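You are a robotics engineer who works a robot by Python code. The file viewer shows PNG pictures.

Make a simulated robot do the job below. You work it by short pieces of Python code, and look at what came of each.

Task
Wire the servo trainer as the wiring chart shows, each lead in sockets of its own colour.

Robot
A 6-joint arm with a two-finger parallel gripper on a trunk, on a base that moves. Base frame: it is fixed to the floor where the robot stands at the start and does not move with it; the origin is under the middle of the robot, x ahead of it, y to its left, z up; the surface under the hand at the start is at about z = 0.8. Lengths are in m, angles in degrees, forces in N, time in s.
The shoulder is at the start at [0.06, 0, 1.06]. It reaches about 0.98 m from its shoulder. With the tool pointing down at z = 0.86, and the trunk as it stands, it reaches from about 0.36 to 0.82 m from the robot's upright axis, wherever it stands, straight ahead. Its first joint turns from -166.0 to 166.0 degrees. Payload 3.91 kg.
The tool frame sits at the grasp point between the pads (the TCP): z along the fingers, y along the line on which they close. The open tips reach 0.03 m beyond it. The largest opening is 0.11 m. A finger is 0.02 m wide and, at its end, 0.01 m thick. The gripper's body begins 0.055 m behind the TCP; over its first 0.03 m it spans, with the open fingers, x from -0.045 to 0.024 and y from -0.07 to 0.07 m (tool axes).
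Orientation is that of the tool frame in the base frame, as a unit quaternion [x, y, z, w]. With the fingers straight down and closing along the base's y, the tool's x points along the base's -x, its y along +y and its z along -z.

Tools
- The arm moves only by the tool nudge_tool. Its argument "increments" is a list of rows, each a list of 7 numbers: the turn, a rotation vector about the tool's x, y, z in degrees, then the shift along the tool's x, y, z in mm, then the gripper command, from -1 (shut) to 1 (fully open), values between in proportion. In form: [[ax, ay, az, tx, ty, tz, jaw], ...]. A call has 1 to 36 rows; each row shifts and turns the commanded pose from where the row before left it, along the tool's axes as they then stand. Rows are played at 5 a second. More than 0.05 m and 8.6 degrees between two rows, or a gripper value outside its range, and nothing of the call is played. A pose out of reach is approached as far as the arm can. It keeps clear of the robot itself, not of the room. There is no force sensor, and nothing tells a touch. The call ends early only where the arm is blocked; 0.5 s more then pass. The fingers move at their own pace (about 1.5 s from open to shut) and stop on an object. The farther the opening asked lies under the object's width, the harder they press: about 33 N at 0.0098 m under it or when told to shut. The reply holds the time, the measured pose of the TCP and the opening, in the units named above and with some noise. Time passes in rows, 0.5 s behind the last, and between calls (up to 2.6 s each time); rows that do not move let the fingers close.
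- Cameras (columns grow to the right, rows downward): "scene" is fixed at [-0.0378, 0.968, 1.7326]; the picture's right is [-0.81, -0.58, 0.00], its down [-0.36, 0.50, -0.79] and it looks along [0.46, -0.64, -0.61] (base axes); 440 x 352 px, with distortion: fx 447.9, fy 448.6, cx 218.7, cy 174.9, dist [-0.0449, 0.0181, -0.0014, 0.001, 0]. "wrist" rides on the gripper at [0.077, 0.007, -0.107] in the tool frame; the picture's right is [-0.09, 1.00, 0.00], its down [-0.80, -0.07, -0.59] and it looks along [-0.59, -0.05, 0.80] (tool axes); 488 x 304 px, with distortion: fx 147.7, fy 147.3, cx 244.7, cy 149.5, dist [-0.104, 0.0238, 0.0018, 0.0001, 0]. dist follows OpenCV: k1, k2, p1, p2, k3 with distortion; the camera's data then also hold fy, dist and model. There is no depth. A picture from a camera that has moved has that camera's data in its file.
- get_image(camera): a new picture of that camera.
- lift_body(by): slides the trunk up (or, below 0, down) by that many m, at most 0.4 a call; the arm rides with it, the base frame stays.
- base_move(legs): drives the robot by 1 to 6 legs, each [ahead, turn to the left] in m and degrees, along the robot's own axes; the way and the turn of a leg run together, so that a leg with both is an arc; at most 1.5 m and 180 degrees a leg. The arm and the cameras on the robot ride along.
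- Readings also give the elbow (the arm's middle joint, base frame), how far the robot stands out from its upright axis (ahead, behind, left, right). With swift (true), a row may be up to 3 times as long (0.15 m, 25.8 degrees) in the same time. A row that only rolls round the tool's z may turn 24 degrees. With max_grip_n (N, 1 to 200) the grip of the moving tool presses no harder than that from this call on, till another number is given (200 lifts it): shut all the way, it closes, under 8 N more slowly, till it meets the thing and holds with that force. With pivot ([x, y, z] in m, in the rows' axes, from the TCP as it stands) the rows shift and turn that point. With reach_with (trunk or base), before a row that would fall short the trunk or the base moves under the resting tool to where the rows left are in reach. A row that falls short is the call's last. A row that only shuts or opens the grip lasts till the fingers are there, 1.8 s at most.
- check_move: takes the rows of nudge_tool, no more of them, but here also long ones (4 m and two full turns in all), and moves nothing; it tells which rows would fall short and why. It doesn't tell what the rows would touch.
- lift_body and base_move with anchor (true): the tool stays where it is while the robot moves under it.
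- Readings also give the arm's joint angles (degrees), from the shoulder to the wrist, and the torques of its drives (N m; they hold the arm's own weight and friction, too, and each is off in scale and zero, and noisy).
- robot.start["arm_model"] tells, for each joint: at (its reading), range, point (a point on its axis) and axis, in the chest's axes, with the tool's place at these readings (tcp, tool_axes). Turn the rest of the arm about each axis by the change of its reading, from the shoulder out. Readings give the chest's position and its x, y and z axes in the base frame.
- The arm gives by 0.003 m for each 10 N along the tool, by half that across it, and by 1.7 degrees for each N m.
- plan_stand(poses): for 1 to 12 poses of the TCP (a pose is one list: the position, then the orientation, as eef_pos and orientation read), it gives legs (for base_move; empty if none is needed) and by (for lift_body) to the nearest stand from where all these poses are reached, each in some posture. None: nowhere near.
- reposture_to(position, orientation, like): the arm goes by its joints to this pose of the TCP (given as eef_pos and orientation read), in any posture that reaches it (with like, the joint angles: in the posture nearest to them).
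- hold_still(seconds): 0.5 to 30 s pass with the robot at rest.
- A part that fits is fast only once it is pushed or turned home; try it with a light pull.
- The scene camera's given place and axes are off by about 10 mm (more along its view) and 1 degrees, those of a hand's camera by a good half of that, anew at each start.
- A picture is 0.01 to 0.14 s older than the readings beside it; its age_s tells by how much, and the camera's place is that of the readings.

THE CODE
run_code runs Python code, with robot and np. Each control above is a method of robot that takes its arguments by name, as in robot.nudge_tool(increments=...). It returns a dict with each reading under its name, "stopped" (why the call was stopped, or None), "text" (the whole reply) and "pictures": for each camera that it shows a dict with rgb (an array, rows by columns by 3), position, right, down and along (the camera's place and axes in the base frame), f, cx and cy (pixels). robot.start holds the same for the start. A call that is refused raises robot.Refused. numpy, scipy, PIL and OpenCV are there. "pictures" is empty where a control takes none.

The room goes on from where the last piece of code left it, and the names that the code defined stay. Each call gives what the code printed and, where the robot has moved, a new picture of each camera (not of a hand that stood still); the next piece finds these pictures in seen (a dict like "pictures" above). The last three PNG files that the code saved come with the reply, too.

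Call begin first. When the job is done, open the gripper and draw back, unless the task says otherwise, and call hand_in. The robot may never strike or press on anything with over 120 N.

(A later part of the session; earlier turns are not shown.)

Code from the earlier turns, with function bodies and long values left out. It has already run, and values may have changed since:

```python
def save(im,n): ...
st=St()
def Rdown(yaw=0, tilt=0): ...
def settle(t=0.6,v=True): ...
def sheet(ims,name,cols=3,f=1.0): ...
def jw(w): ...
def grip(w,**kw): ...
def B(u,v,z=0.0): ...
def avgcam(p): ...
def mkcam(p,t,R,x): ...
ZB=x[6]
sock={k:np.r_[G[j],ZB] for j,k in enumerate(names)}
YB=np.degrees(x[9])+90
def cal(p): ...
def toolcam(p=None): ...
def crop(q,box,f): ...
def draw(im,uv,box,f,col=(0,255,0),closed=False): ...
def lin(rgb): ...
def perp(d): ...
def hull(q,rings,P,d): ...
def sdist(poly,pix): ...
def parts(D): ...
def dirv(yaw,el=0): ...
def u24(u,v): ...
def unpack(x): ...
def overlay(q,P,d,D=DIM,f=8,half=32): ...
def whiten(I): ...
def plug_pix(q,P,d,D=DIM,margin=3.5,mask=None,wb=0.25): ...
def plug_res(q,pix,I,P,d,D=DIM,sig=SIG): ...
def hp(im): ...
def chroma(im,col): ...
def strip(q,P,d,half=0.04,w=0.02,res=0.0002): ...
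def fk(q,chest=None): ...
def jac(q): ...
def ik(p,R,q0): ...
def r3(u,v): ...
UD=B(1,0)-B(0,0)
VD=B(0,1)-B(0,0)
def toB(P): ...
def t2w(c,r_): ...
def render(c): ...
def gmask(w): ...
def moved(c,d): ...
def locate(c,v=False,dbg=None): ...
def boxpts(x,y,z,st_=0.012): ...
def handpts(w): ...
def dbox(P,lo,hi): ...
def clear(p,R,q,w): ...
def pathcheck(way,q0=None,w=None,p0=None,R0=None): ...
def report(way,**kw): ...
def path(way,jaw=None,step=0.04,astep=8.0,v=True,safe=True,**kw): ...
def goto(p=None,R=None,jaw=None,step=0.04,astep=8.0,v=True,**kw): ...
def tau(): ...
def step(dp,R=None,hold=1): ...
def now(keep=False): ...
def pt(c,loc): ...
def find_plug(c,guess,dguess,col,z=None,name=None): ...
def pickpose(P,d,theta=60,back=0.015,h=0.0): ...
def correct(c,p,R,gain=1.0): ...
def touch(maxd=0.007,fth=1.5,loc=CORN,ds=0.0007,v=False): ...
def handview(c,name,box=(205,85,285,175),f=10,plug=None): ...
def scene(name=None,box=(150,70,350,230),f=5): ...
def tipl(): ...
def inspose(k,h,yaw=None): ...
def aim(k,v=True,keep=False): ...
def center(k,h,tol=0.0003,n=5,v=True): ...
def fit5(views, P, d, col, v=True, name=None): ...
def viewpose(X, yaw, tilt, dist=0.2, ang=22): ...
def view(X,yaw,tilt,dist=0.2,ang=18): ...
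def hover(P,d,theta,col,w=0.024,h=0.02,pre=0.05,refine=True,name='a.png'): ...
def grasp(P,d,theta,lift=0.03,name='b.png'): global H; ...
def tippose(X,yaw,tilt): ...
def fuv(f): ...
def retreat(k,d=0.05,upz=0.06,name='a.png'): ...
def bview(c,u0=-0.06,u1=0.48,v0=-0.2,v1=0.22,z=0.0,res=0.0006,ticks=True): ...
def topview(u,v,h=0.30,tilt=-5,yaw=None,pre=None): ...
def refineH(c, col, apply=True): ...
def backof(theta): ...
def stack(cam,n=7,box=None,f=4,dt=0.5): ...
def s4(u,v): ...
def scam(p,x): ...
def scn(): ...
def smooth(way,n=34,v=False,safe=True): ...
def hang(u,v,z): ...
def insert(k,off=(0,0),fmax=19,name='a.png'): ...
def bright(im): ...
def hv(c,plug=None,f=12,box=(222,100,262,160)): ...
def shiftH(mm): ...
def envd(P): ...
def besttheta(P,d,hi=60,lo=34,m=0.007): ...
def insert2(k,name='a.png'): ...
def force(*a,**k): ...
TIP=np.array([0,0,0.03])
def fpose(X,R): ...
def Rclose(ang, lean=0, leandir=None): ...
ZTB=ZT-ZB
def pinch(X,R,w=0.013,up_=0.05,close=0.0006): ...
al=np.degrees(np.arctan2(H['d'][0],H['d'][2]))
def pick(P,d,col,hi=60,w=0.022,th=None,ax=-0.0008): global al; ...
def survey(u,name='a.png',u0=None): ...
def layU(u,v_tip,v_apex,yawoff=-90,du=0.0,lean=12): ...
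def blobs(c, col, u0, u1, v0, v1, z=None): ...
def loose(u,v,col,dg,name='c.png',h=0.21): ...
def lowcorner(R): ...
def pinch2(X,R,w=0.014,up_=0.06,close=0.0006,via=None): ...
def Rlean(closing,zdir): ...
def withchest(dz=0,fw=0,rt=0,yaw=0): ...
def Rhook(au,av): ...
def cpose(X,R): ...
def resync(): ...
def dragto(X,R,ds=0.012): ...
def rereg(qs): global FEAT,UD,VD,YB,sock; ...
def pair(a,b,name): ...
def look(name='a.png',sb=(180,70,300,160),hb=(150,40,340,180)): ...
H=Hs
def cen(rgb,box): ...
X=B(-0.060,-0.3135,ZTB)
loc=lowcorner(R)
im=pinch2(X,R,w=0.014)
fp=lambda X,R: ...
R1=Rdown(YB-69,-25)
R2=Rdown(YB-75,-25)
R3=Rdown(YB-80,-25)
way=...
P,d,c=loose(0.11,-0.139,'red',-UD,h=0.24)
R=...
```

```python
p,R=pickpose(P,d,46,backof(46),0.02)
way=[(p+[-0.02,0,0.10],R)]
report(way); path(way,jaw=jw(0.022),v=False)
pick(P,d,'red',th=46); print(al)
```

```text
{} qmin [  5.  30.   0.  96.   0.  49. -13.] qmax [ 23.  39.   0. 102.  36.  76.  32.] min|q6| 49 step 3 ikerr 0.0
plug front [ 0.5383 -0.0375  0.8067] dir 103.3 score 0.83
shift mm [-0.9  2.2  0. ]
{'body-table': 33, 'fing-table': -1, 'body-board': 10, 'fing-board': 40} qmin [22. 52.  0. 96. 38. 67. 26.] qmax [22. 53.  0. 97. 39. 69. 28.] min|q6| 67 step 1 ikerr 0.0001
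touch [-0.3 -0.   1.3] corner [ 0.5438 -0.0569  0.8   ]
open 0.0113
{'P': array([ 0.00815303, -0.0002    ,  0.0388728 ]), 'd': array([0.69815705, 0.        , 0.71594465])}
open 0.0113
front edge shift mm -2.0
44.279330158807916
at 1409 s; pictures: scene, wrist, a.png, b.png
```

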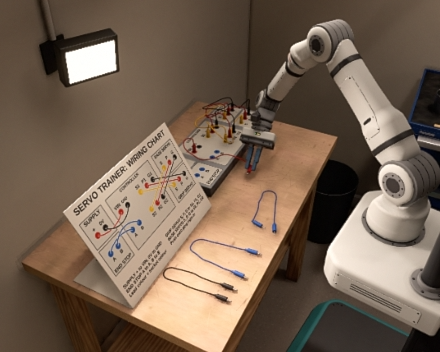

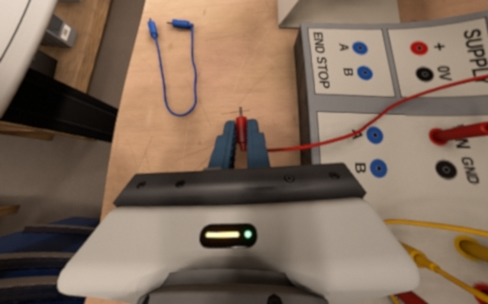

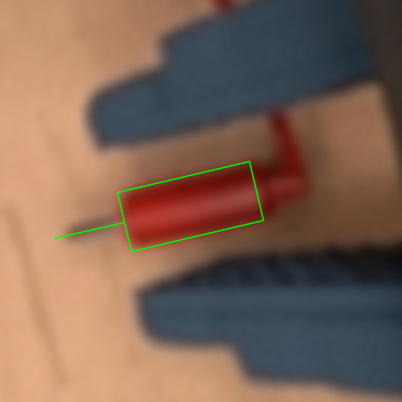

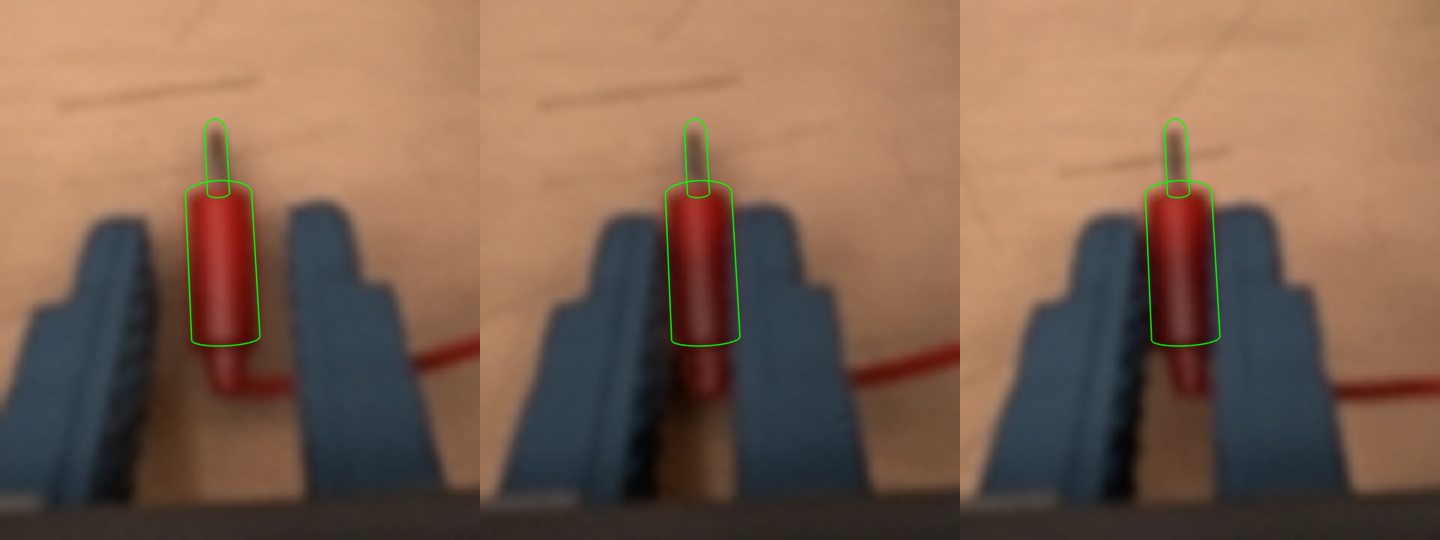

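```python
H['P']=H['P']+H['d']*(-0.0006)
way=[tippose(B(0.10,-0.135,0.07),YB-70,-30),tippose(B(0.10,-0.07,0.16),YB-25,0),tippose(B(0.08,0.05,0.20),YB+20,25),tippose(B(0.06,0.15,0.17),YB+30,al)]
report(way)
way2=[tippose(B(0.04,0.18,0.09),YB+30,al),tippose(B(0.02,0.16,0.04),YB+30,al),inspose('SP',0.015,YB+30)]
report(way+way2)
```

```text
{} qmin [  3.  28.   0.  77.   0.  40. -78.] qmax [22. 49.  0. 98. 50. 71. 33.] min|q6| 40 step 7 ikerr 0.0
{'fing-board': 33} qmin [   2.   28.    0.   73.    0.   27. -124.] qmax [ 22.  50.   0. 102.  92.  71.  33.] min|q6| 27 step 7 ikerr 0.0
at 1409 s; pictures: none, as the robot has not moved
```

```python
smooth(way,36); settle(0.6,v=False); smooth(way2[:2],16); settle(0.6,v=False)
look(sb=(150,70,270,190));
```

```text
at 1421 s; pictures: scene, wrist, a.png
```

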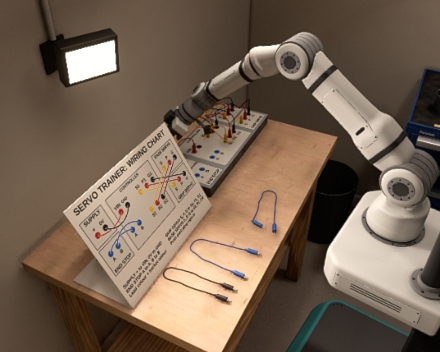

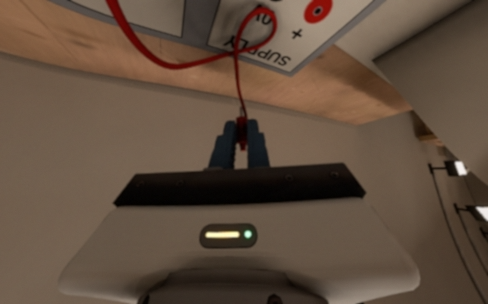

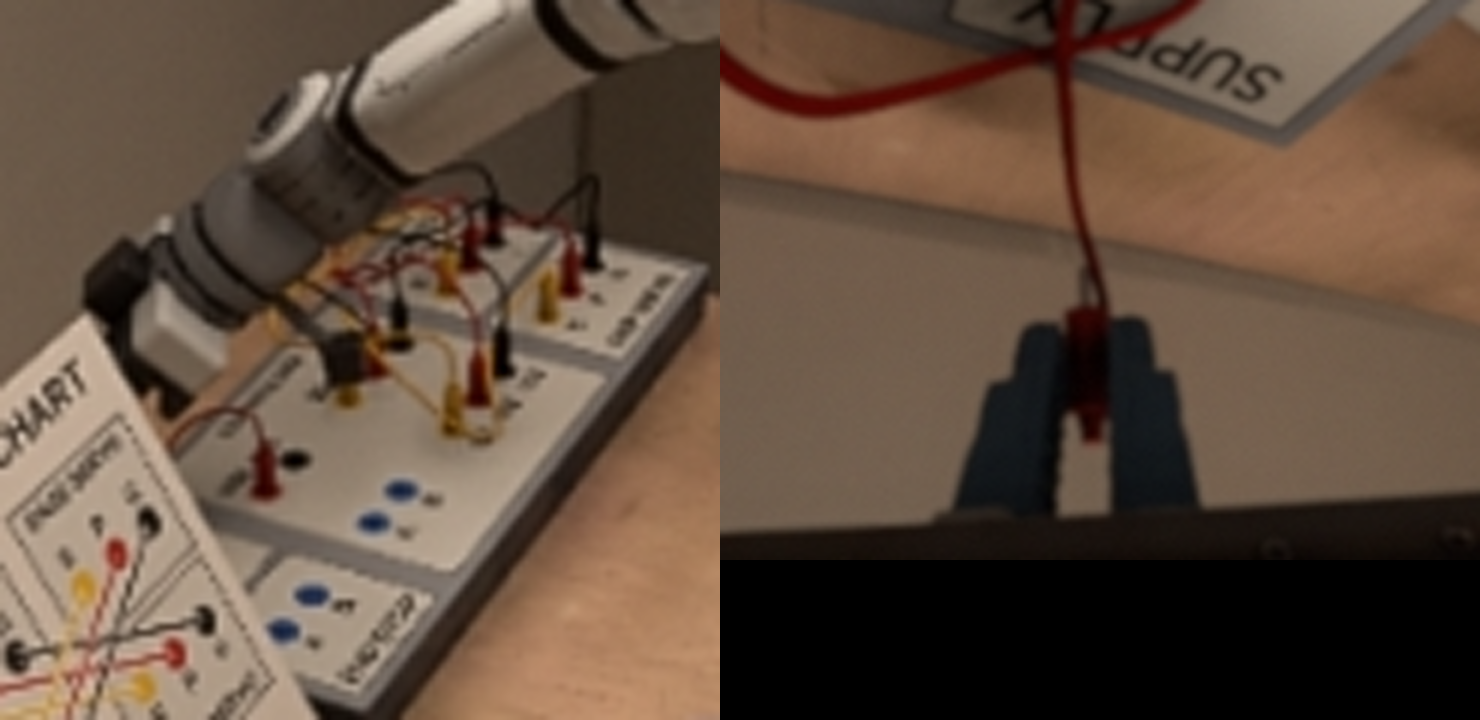

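```python
way=[tippose(B(0.03,0.17,0.12),YB+30,35),tippose(B(0.04,0.19,0.23),YB+30,25),tippose(B(0.04,0.225,0.20),YB+30,25),tippose(B(0.04,0.235,0.12),YB+30,25)]
report(way)
way2=[tippose(B(0.04,0.235,0.03),YB+30,22)]
report(way+way2)
smooth(way,30); settle(0.6,v=False)
look(sb=(150,70,270,190),hb=(130,0,360,180));
```

```text
{'body-wall': 2, 'fing-wall': 11} qmin [ -1.  48.   0.  -4.  15.  30. -95.] qmax [  2.  81.   0.  80.  66.  89. -36.] min|q6| 30 step 20 ikerr 0.0164
{'body-wall': -3, 'fing-wall': 9} qmin [ -2.  48.   0.  -4.  14.  30. -95.] qmax [  2.  81.   0.  80.  66.  89. -36.] min|q6| 30 step 20 ikerr 0.0164
Traceback (most recent call last):
  File "code141", line 5, in <module>
    smooth(way,30); settle(0.6,v=False)
    ~~~~~~^^^^^^^^
  File "code47", line 6, in smooth
    if bad: raise RuntimeError('clearance '+str(bad))
            ^^^^^^^^^^^^^^^^^^^^^^^^^^^^^^^^^^^^^^^^^
RuntimeError: clearance {'body-wall': np.float64(2.0)}
at 1421 s; pictures: none, as the robot has not moved
```

```python
way=[tippose(B(0.03,0.17,0.12),YB+28,44),tippose(B(0.03,0.18,0.23),YB+22,44),tippose(B(0.03,0.22,0.19),YB+22,44),tippose(B(0.03,0.232,0.12),YB+25,44)]
report(way)
way2=[tippose(B(0.025,0.232,0.05),YB+25,40)]
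report(way+way2)
```

```text
{'fing-wall': 23} qmin [  0.  39.   0.  59.  36.  30. -95.] qmax [  2.  54.   0.  80.  66.  38. -53.] min|q6| 30 step 4 ikerr 0.0
{'body-wall': 36, 'fing-wall': 21} qmin [ -0.  39.   0.  57.  36.  30. -95.] qmax [  2.  60.   0.  80.  66.  38. -53.] min|q6| 30 step 4 ikerr 0.0
at 1421 s; pictures: none, as the robot has not moved
```

```python
smooth(way,30); settle(0.6,v=False); c1=now(); smooth(way2,10); settle(0.5,v=False)
c=now(); pair(handview(c1,None,box=(130,0,360,180),f=4),handview(c,None,box=(130,0,360,180),f=4),'a.png')
```

```text
at 1430 s; pictures: scene, wrist, a.png
```

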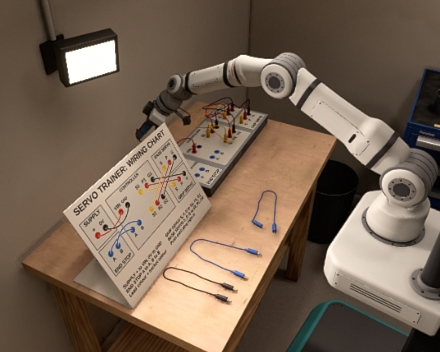

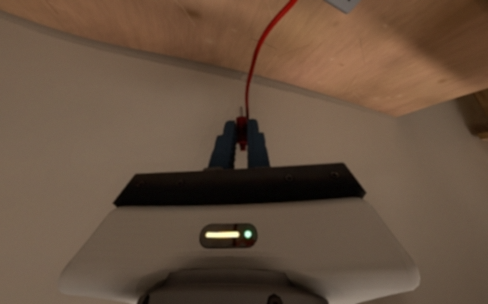

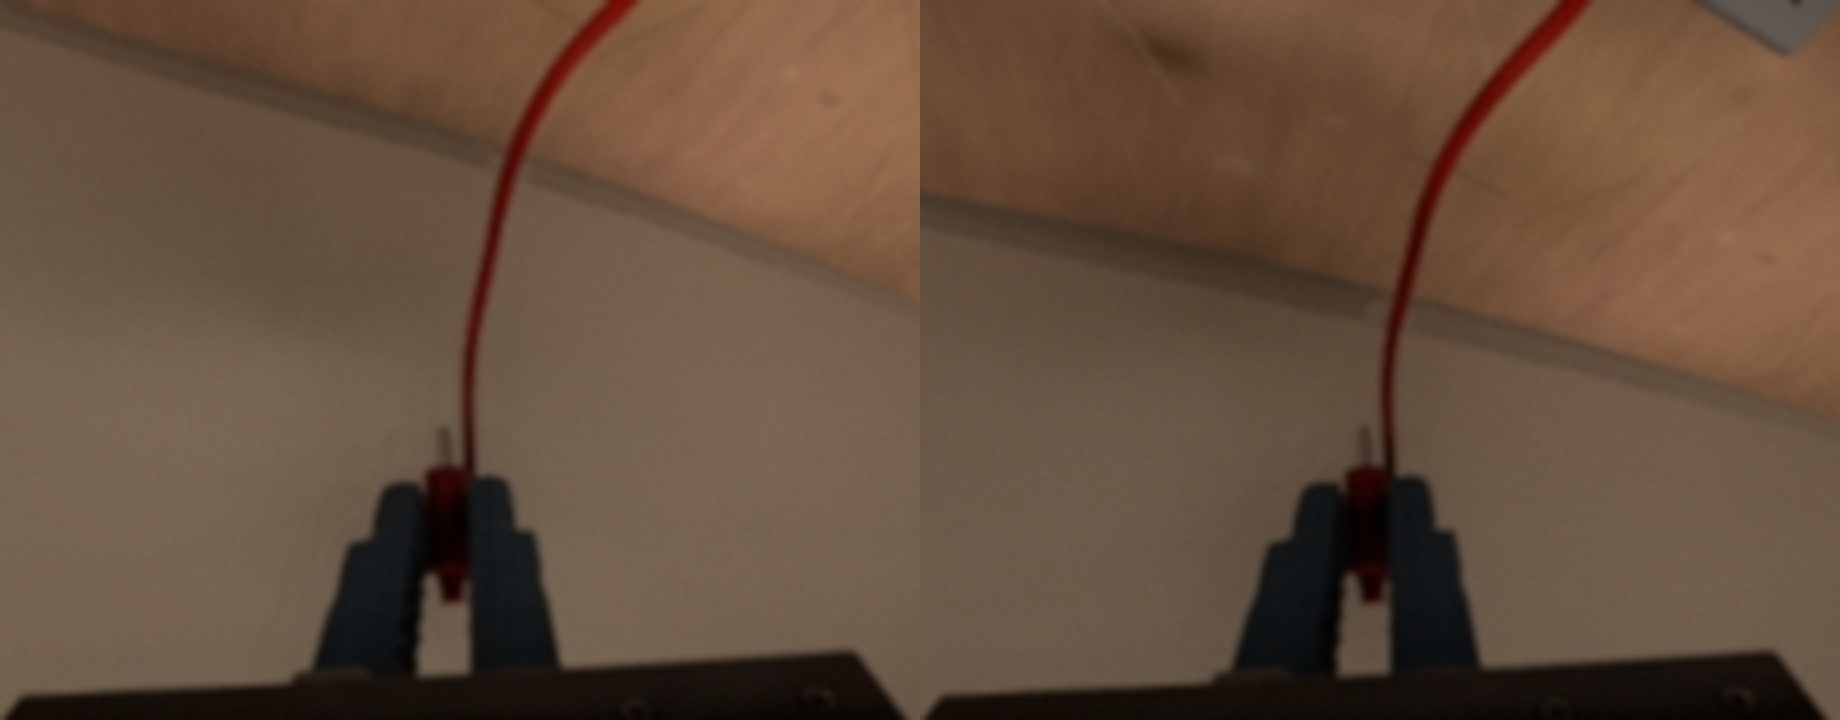

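```python
way=[tippose(B(0.01,0.225,0.025),YB+25,38),tippose(B(0.0,0.17,0.025),YB+28,38),tippose(B(-0.003,0.10,0.022),YB+30,42),inspose('SP',0.018,YB+30)]
report(way); smooth(way,30); settle(0.6,v=False)
c,e=aim('SP'); look(sb=(150,70,270,190),hb=(130,0,360,180));
```

```text
{'body-chart': 39, 'fing-board': 36, 'body-wall': 38, 'fing-wall': 24} qmin [  -2.   42.    0.   57.   37.   26. -123.] qmax [  2.  61.   0. 102.  92.  34. -59.] min|q6| 26 step 9 ikerr 0.0
tip-sock u,v,z mm [-0.23  2.87 14.99] n 9 rms 0.2 axis [0.  0.1]
at 1437 s; pictures: scene, wrist, a.png
```

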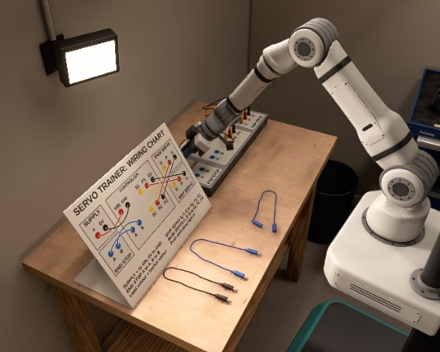

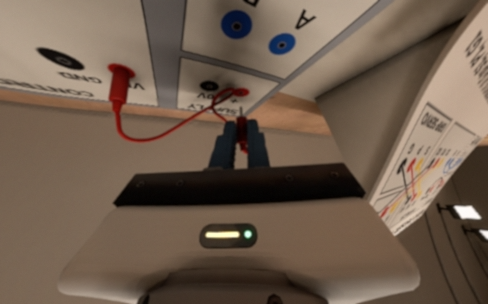

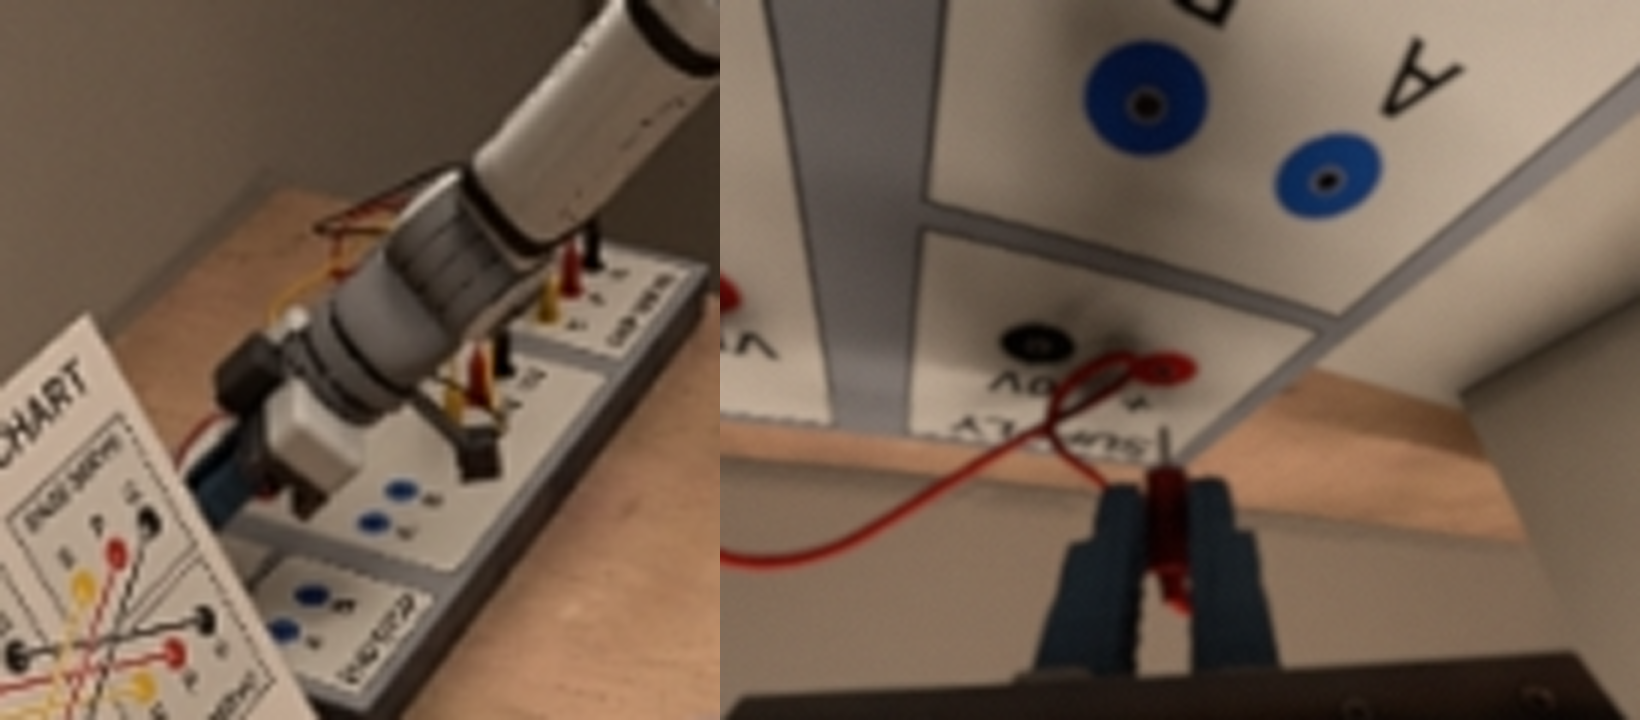

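```python
c=locate(now(True))
pair(handview(c,None,box=(190,70,280,160),f=10),bview(c,-0.04,0.08,0.02,0.16,res=0.00016),'a.png')
```

```text
at 1437 s; pictures: a.png
```

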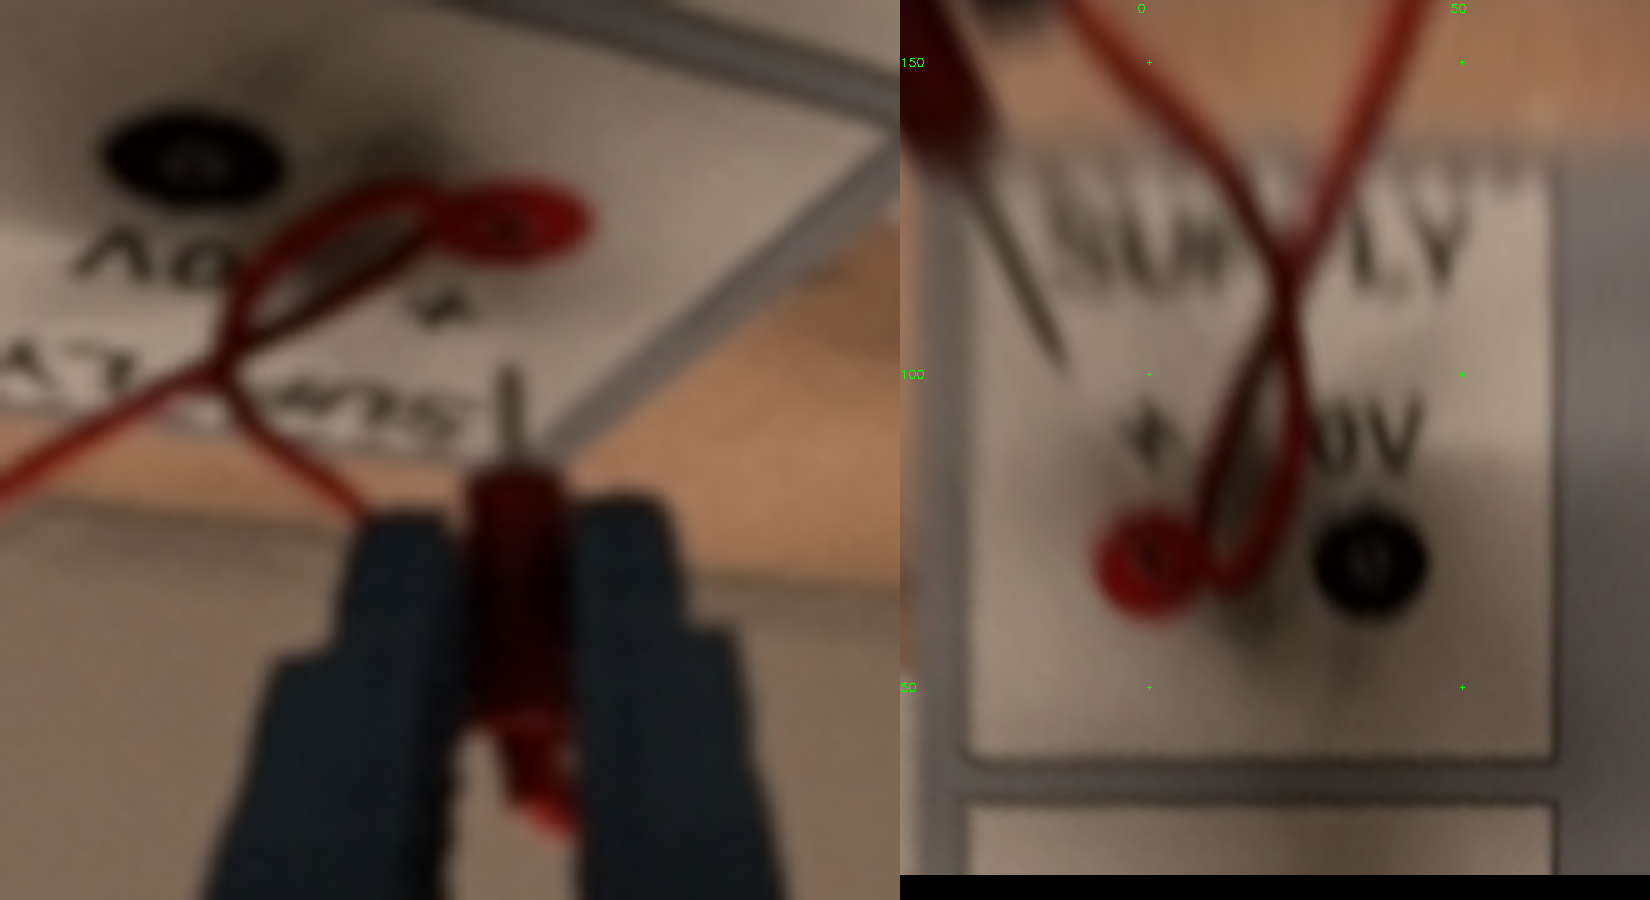

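```python
c,e=aim('SP'); step(-(e-[0,0,0.004])*[1,1,0.5],hold=1); c,e=aim('SP'); step(-(e-[0,0,0.003]),hold=2); c,e=aim('SP')
pair(handview(c,None,box=(190,70,280,160),f=10),bview(c,-0.04,0.08,0.02,0.16,res=0.00016),'a.png')
```

```text
tip-sock u,v,z mm [-0.24  2.89 15.  ] n 9 rms 0.2 axis [0.1 0.1]
tip-sock u,v,z mm [ 0.37 -0.26  9.41] n 10 rms 0.22 axis [-0.   0.1]
tip-sock u,v,z mm [ 1.06 -0.1   2.85] n 9 rms 0.13 axis [-0.   0.1]
at 1438 s; pictures: scene, wrist, a.png
```

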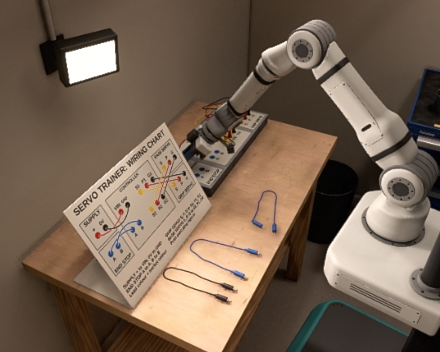

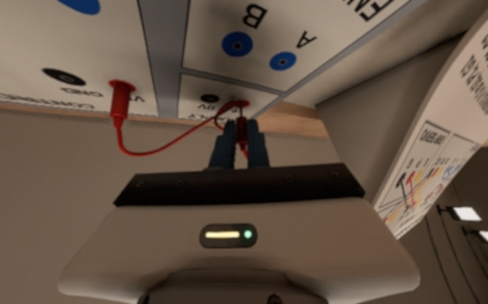

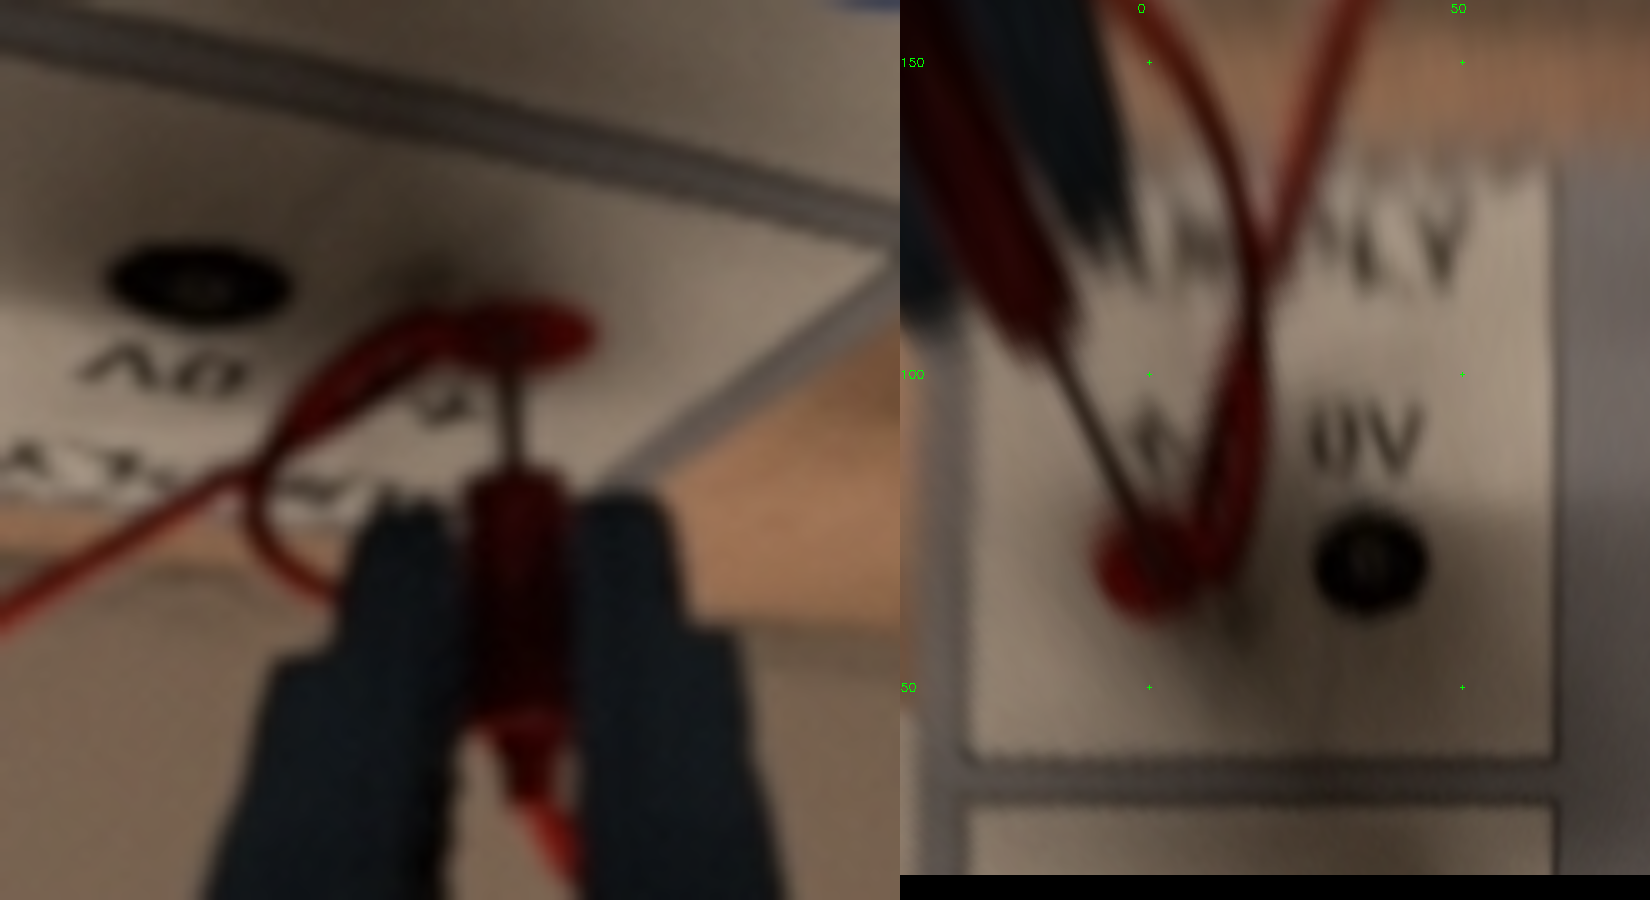

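```python
r=insert2('SP'); print(r)
```

```text
0.6,-0.5,2.4:1 0.6,-0.2,1.0:-0 0.2,0.7,0.7:1 -0.4,-0.4,-0.5:0 0.6,0.2,-2.1:-1 -0.2,-0.0,-2.3:-0 0.1,0.2,-3.0:1 0.1,0.3,-3.9:1 0.1,0.2,-4.3:2 0.1,0.2,-5.1:3 0.2,0.2,-6.7:2 0.1,0.2,-7.9:3 0.1,0.3,-8.7:4 0.1,0.2,-8.9:6 0.1,0.3,-9.5:7 0.1,0.4,-10.1:7 0.1,0.3,-12.4:8 0.1,0.3,-13.7:7 0.1,0.3,-14.5:8 0.1,0.3,-14.4:11 0.1,0.4,-14.4:13 0.1,0.4,-14.4:18 0.1,0.4,-14.4:19
SP home F [-2.4  3.4 19.1] n 9 axis [1.1 0.9] open 0.0112
eased [-0.7  3.2 -0. ] -14.4
tip-sock u,v,z mm [  0.74  -0.64 -14.77] n 9 rms 0.37 axis [-0.3 -0.1]
home
at 1460 s; pictures: scene, wrist, a.png
```

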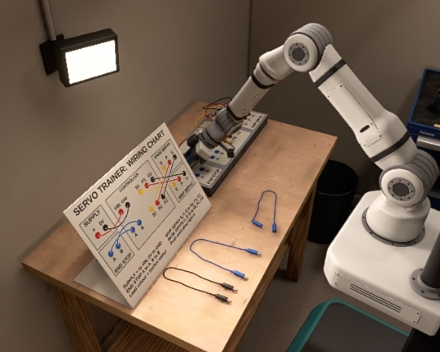

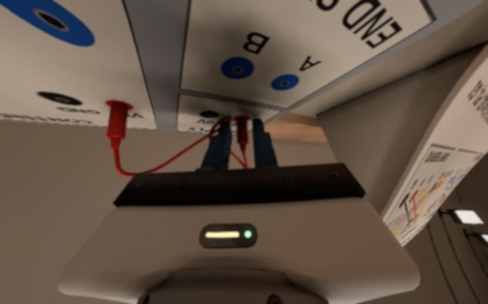

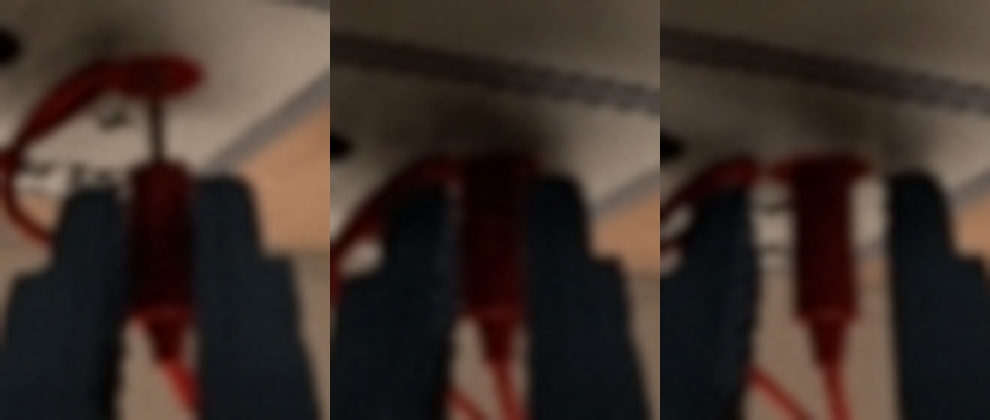

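```python
retreat('SP',d=0.07,upz=0.07,name='b.png')
grip(0.11)
c1=topview(0.08,-0.03,0.27,8,yaw=YB+10); c2=topview(0.10,-0.12,0.24,22,yaw=YB+10)
sheet([bview(c,-0.06,0.24,-0.08,0.22,res=0.0004) for c in (c1,c2)],'a.png',2)
```

```text
F [ 0.7 -1.5  2.1]
at 1470 s; pictures: scene, wrist, b.png, a.png
```

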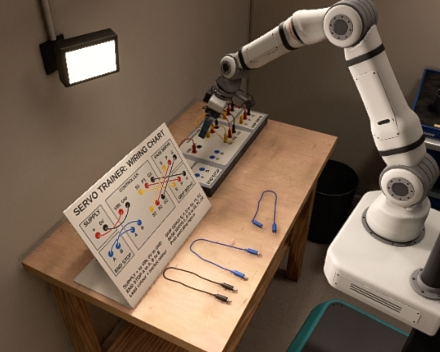

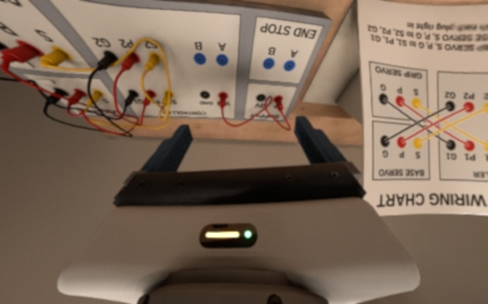

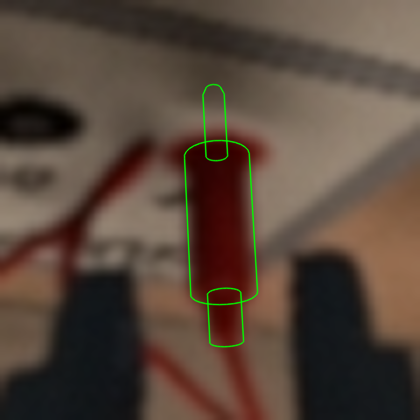

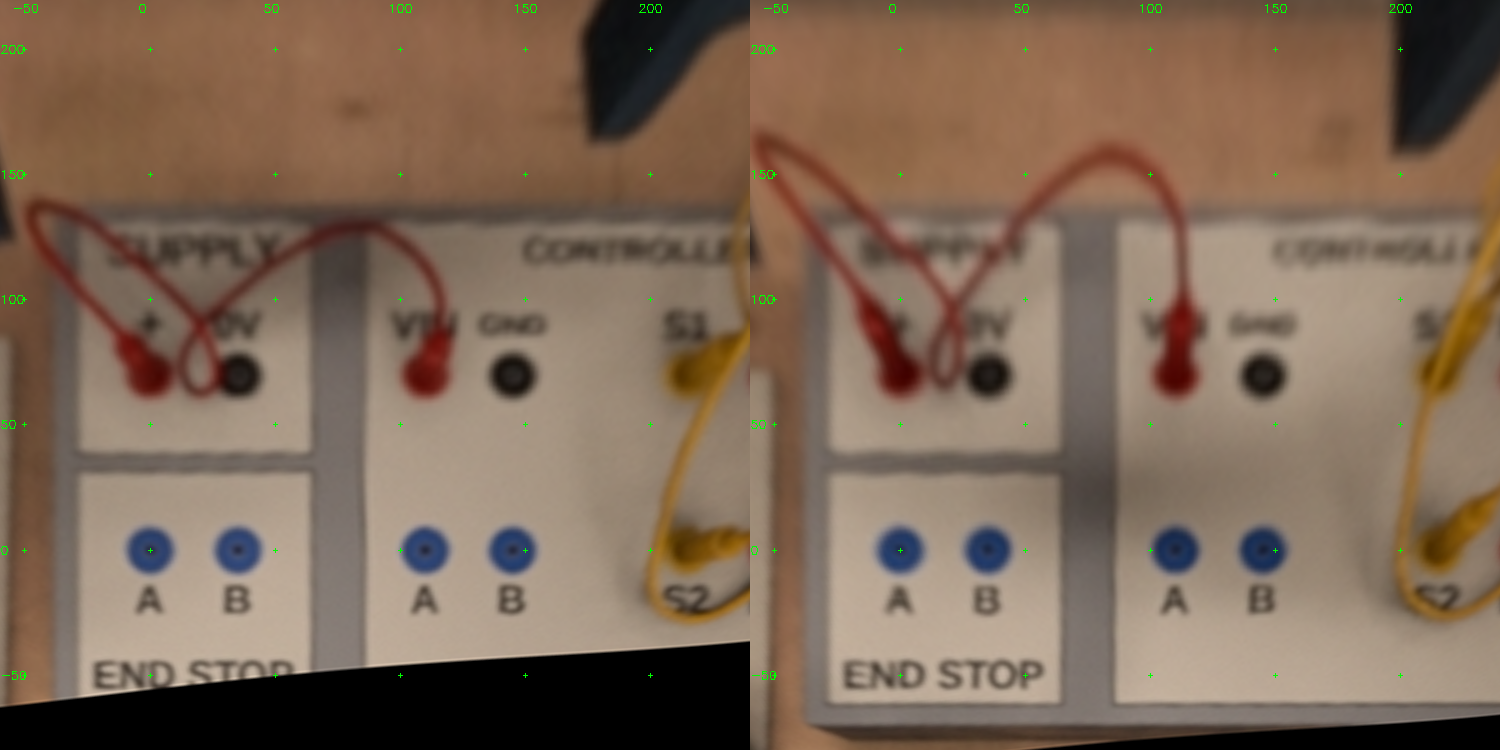

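```python
print(TIP, (sock['S0'][2]-ZB)*1000)
R=Rdown(YB+90,0)
way=[fpose(B(0.023,0.035,0.12),R),fpose(B(0.023,0.035,0.02),R)]
way2=[fpose(B(0.023,0.035,0.0055),R),fpose(B(0.023,0.09,0.0055),R),fpose(B(0.04,0.13,0.0055),R),fpose(B(0.045,0.165,0.0055),R)]
report(way+way2,w=0.0)
```

```text
[0.   0.   0.03] -2.220446049250313e-13
{'arm-chart': 32, 'fing-board': 5, 'fing-plugs': 7} qmin [ -5.  28.   0.  10.   0.  32. -95.] qmax [  3.  84.   0. 100.  15.  87. -33.] min|q6| 32 step 25 ikerr 0.0051
at 1470 s; pictures: none, as the robot has not moved
```

```python
Ra=Rclose(90,5); Rb=Rclose(90,15)
way=[fpose(B(0.023,0.035,0.12),Ra),fpose(B(0.023,0.035,0.02),Ra)]
way2=[fpose(B(0.023,0.035,0.004),Ra),fpose(B(0.023,0.09,0.004),Ra),fpose(B(0.04,0.13,0.005),Rclose(90,10)),fpose(B(0.045,0.16,0.0055),Rb)]
report(way+way2,w=0.0)
grip(0.001); path(way[:1],v=False); path(way[1:],step=0.02,v=False); settle(0.6,v=False)
c=locate(now(True),v=True); print(toB(pt(c,TIP)))
handview(c,'a.png',box=(170,40,330,180),f=6);
```

```text
{'arm-chart': 32, 'fing-board': 3, 'fing-plugs': 7} qmin [ -5.  28.   0.  58.   0.  32. -96.] qmax [  3.  61.   0. 100.  15.  55. -33.] min|q6| 32 step 5 ikerr 0.0
locate n 15 d [-0.03 -0.36  0.44] [ 0.04  0.03 -0.1 ] rms 0.06
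[0.02361748 0.03782009 0.01733635]
at 1477 s; pictures: scene, wrist, a.png
```

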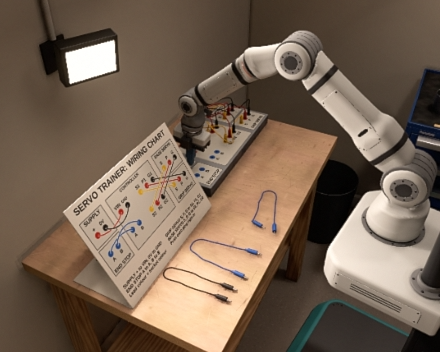

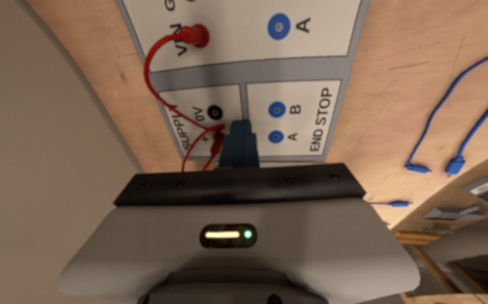

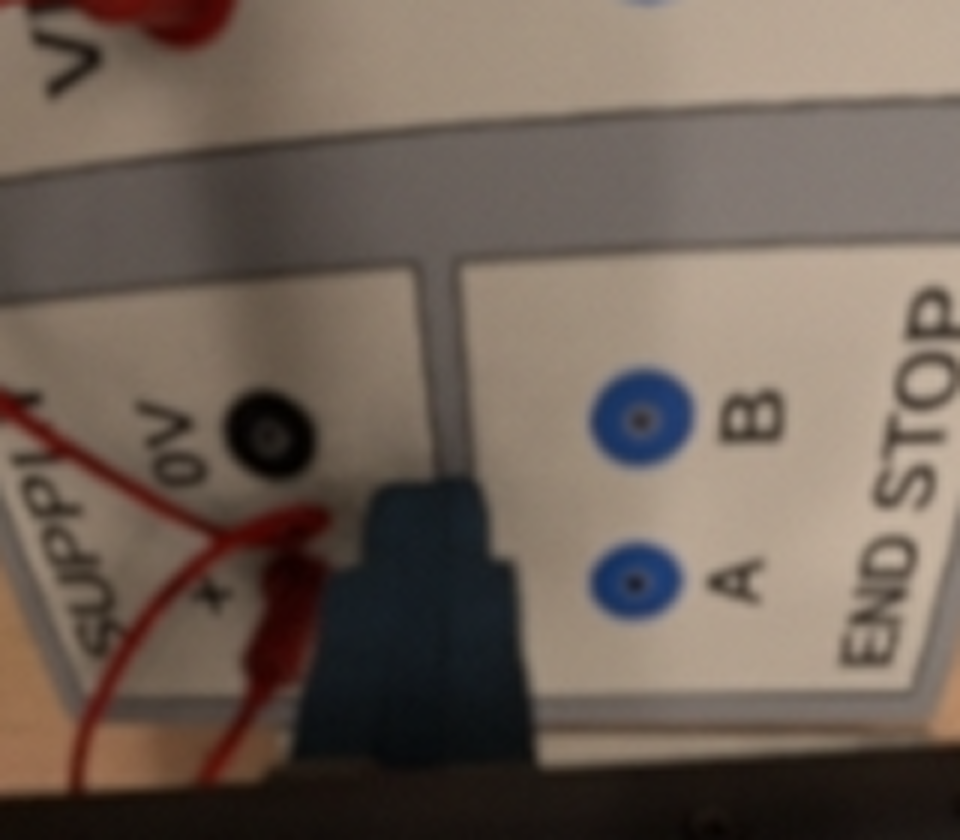

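```python
off=way[1][0]-c['T']; print(off*1000)
t0=tau()
w2=[(p+off+[0,0,0.0005],R) for p,R in way2]
path(w2[:1],step=0.008,v=False); settle(0.5,v=False); c=locate(now()); print(toB(pt(c,TIP)),fuv(force(t0)))
path(w2[1:2],step=0.01,v=False); c=locate(now()); print(toB(pt(c,TIP)),fuv(force(t0))); i1=handview(c,None,box=(150,40,310,180),f=4)
path(w2[2:],step=0.01,v=False); settle(0.5,v=False); c=locate(now()); print(toB(pt(c,TIP)),fuv(force(t0))); i2=handview(c,None,box=(150,40,310,180),f=4)
pair(i1,i2,'a.png')
```

```text
[-2.82965341  0.23019986  2.668958  ]
[0.02276903 0.03496161 0.00472188] [-0.2 -0.1  0.3]
[0.02337867 0.08953632 0.00382632] [ 0.2 -0.1 -2.2]
[0.04426837 0.15848433 0.00591465] [-0.1 -0.1 -3.6]
at 1482 s; pictures: scene, wrist, a.png
```

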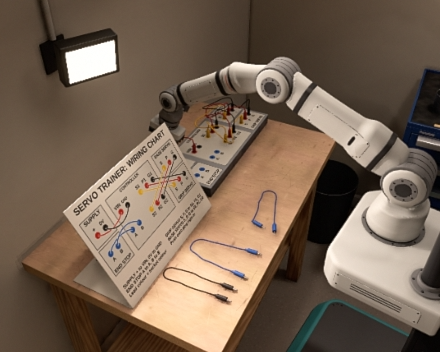

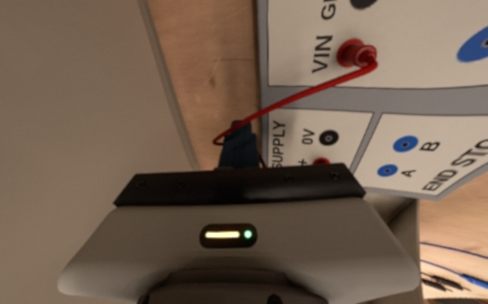

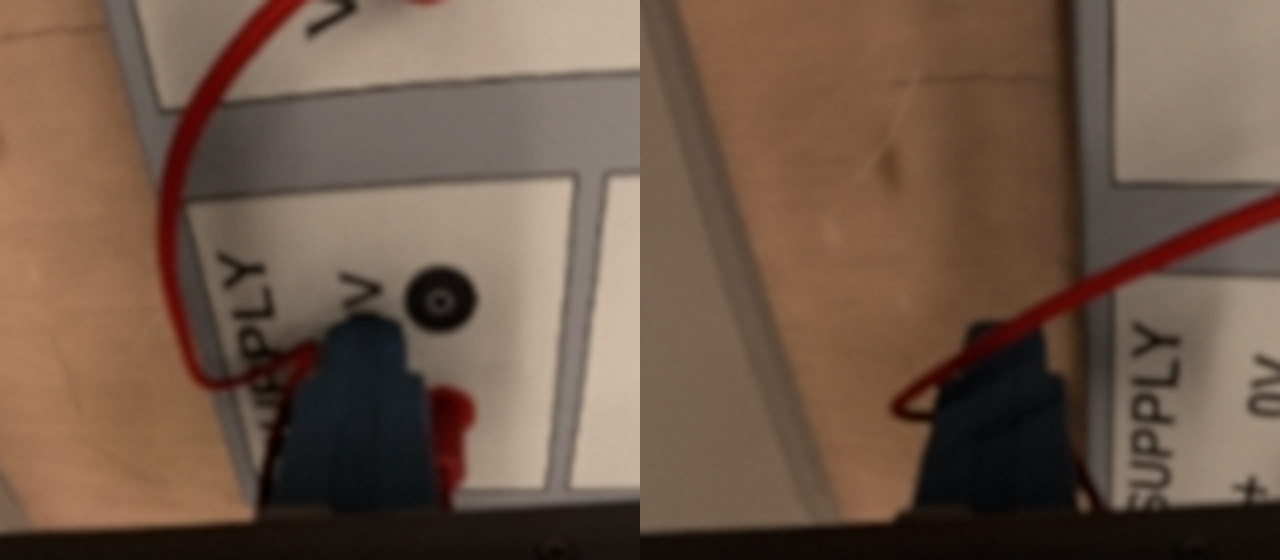

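```python
way=[(st.p+st.R.apply([0,0,-0.05]),st.R),(st.p+st.R.apply([0,0,-0.11]),st.R)]
report(way,w=0); path(way,step=0.015,v=False)
c1=topview(0.08,-0.03,0.27,8,yaw=YB+10); grip(0.11); c1=locate(now(True)); c2=topview(0.10,-0.12,0.24,22,yaw=YB+10)
sheet([bview(c,-0.06,0.24,-0.08,0.22,res=0.0004) for c in (c1,c2)],'a.png',2)
```

```text
{'fing-board': 23} qmin [ -4.  49.   0.  59.   2.  46. -96.] qmax [ -4.  61.   0.  65.   2.  51. -96.] min|q6| 46 step 2 ikerr 0.0
at 1491 s; pictures: scene, wrist, a.png
```

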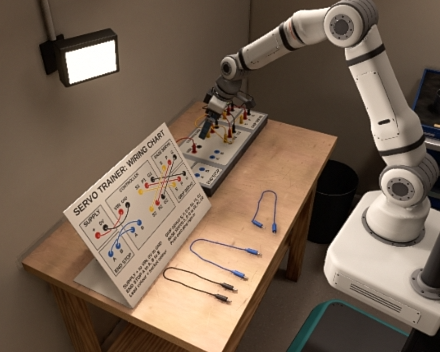

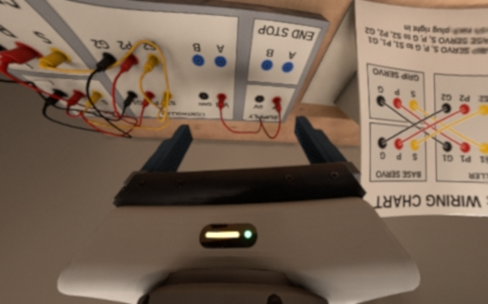

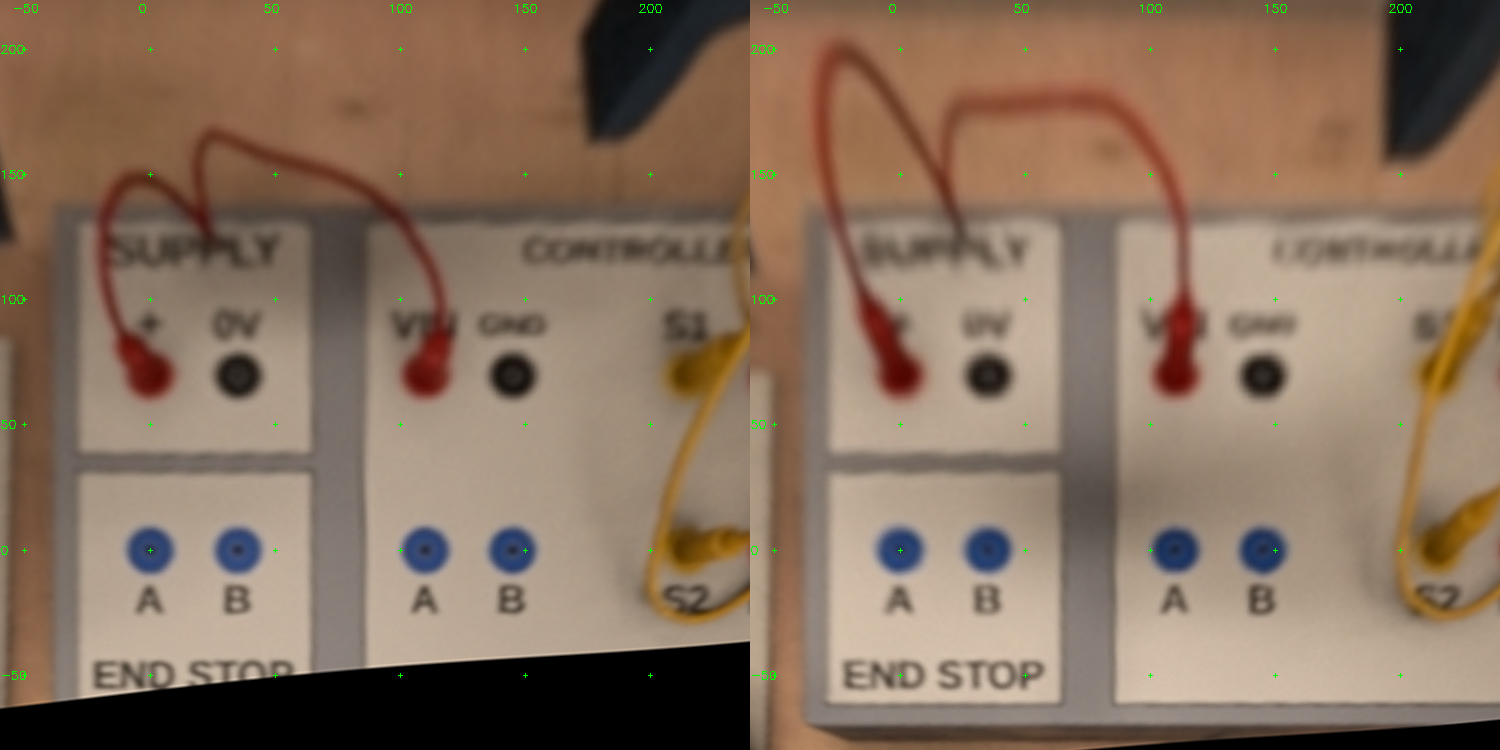

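```python
topview(-0.1,-0.24,0.33,0)
P,d,c=loose(-0.332,-0.268,'black',-VD,h=0.27)
th=besttheta(P,d)
```

```text
locate: few features 0
plug front [0.3324 0.3602 0.8067] dir -170.1 score 0.82
uv [-0.333 -0.283 -0.034]
theta 52 {'arm-chart': 24, 'body-table': 24, 'fing-table': -1} [-40.  60.   0.  85.  24.  84.  17.]
at 1496 s; pictures: scene, wrist, c.png
```

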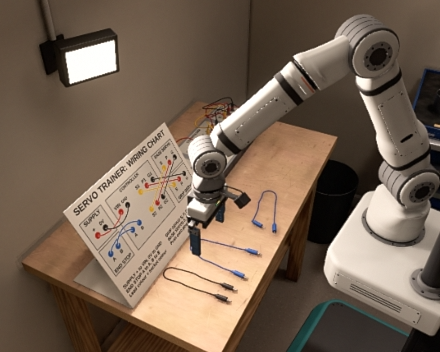

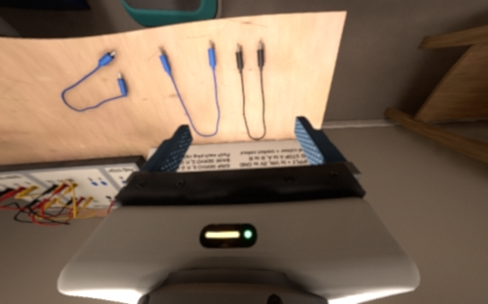

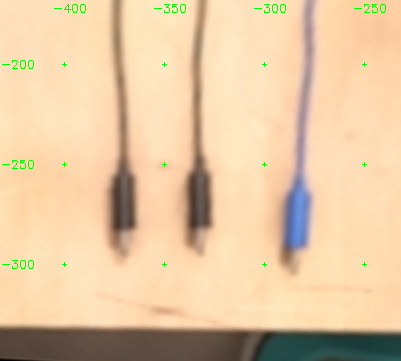

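```python
p,R=pickpose(P,d,52,backof(52),0.02)
way=[(p+[-0.01,0,0.10],R)]
report(way+[(p,R)]); path(way,jaw=jw(0.022),v=False)
pick(P,d,'black',th=52); print(al)
```

```text
{'arm-chart': 34, 'fing-table': 19} qmin [-48.  24.   0.  86.   0.  50.  18.] qmax [-40.  57.   0. 106.  24.  92.  39.] min|q6| 50 step 4 ikerr 0.0
plug front [0.3323 0.361  0.8067] dir -169.0 score 0.74
shift mm [-0.1  0.8  0. ]
{'arm-chart': 24, 'body-table': 24, 'fing-table': -1} qmin [-41.  58.   0.  84.  23.  84.  17.] qmax [-40.  60.   0.  85.  24.  86.  18.] min|q6| 84 step 1 ikerr 0.0001
touch [ 1.4 -1.   2.7] corner [0.3499 0.3643 0.7997]
open 0.0105
{'P': array([ 0.00650661, -0.0002    ,  0.04023975]), 'd': array([0.61145116, 0.        , 0.79128217])}
open 0.0105
front edge shift mm -2.8
37.694505330250514
at 1507 s; pictures: scene, wrist, a.png, b.png
```

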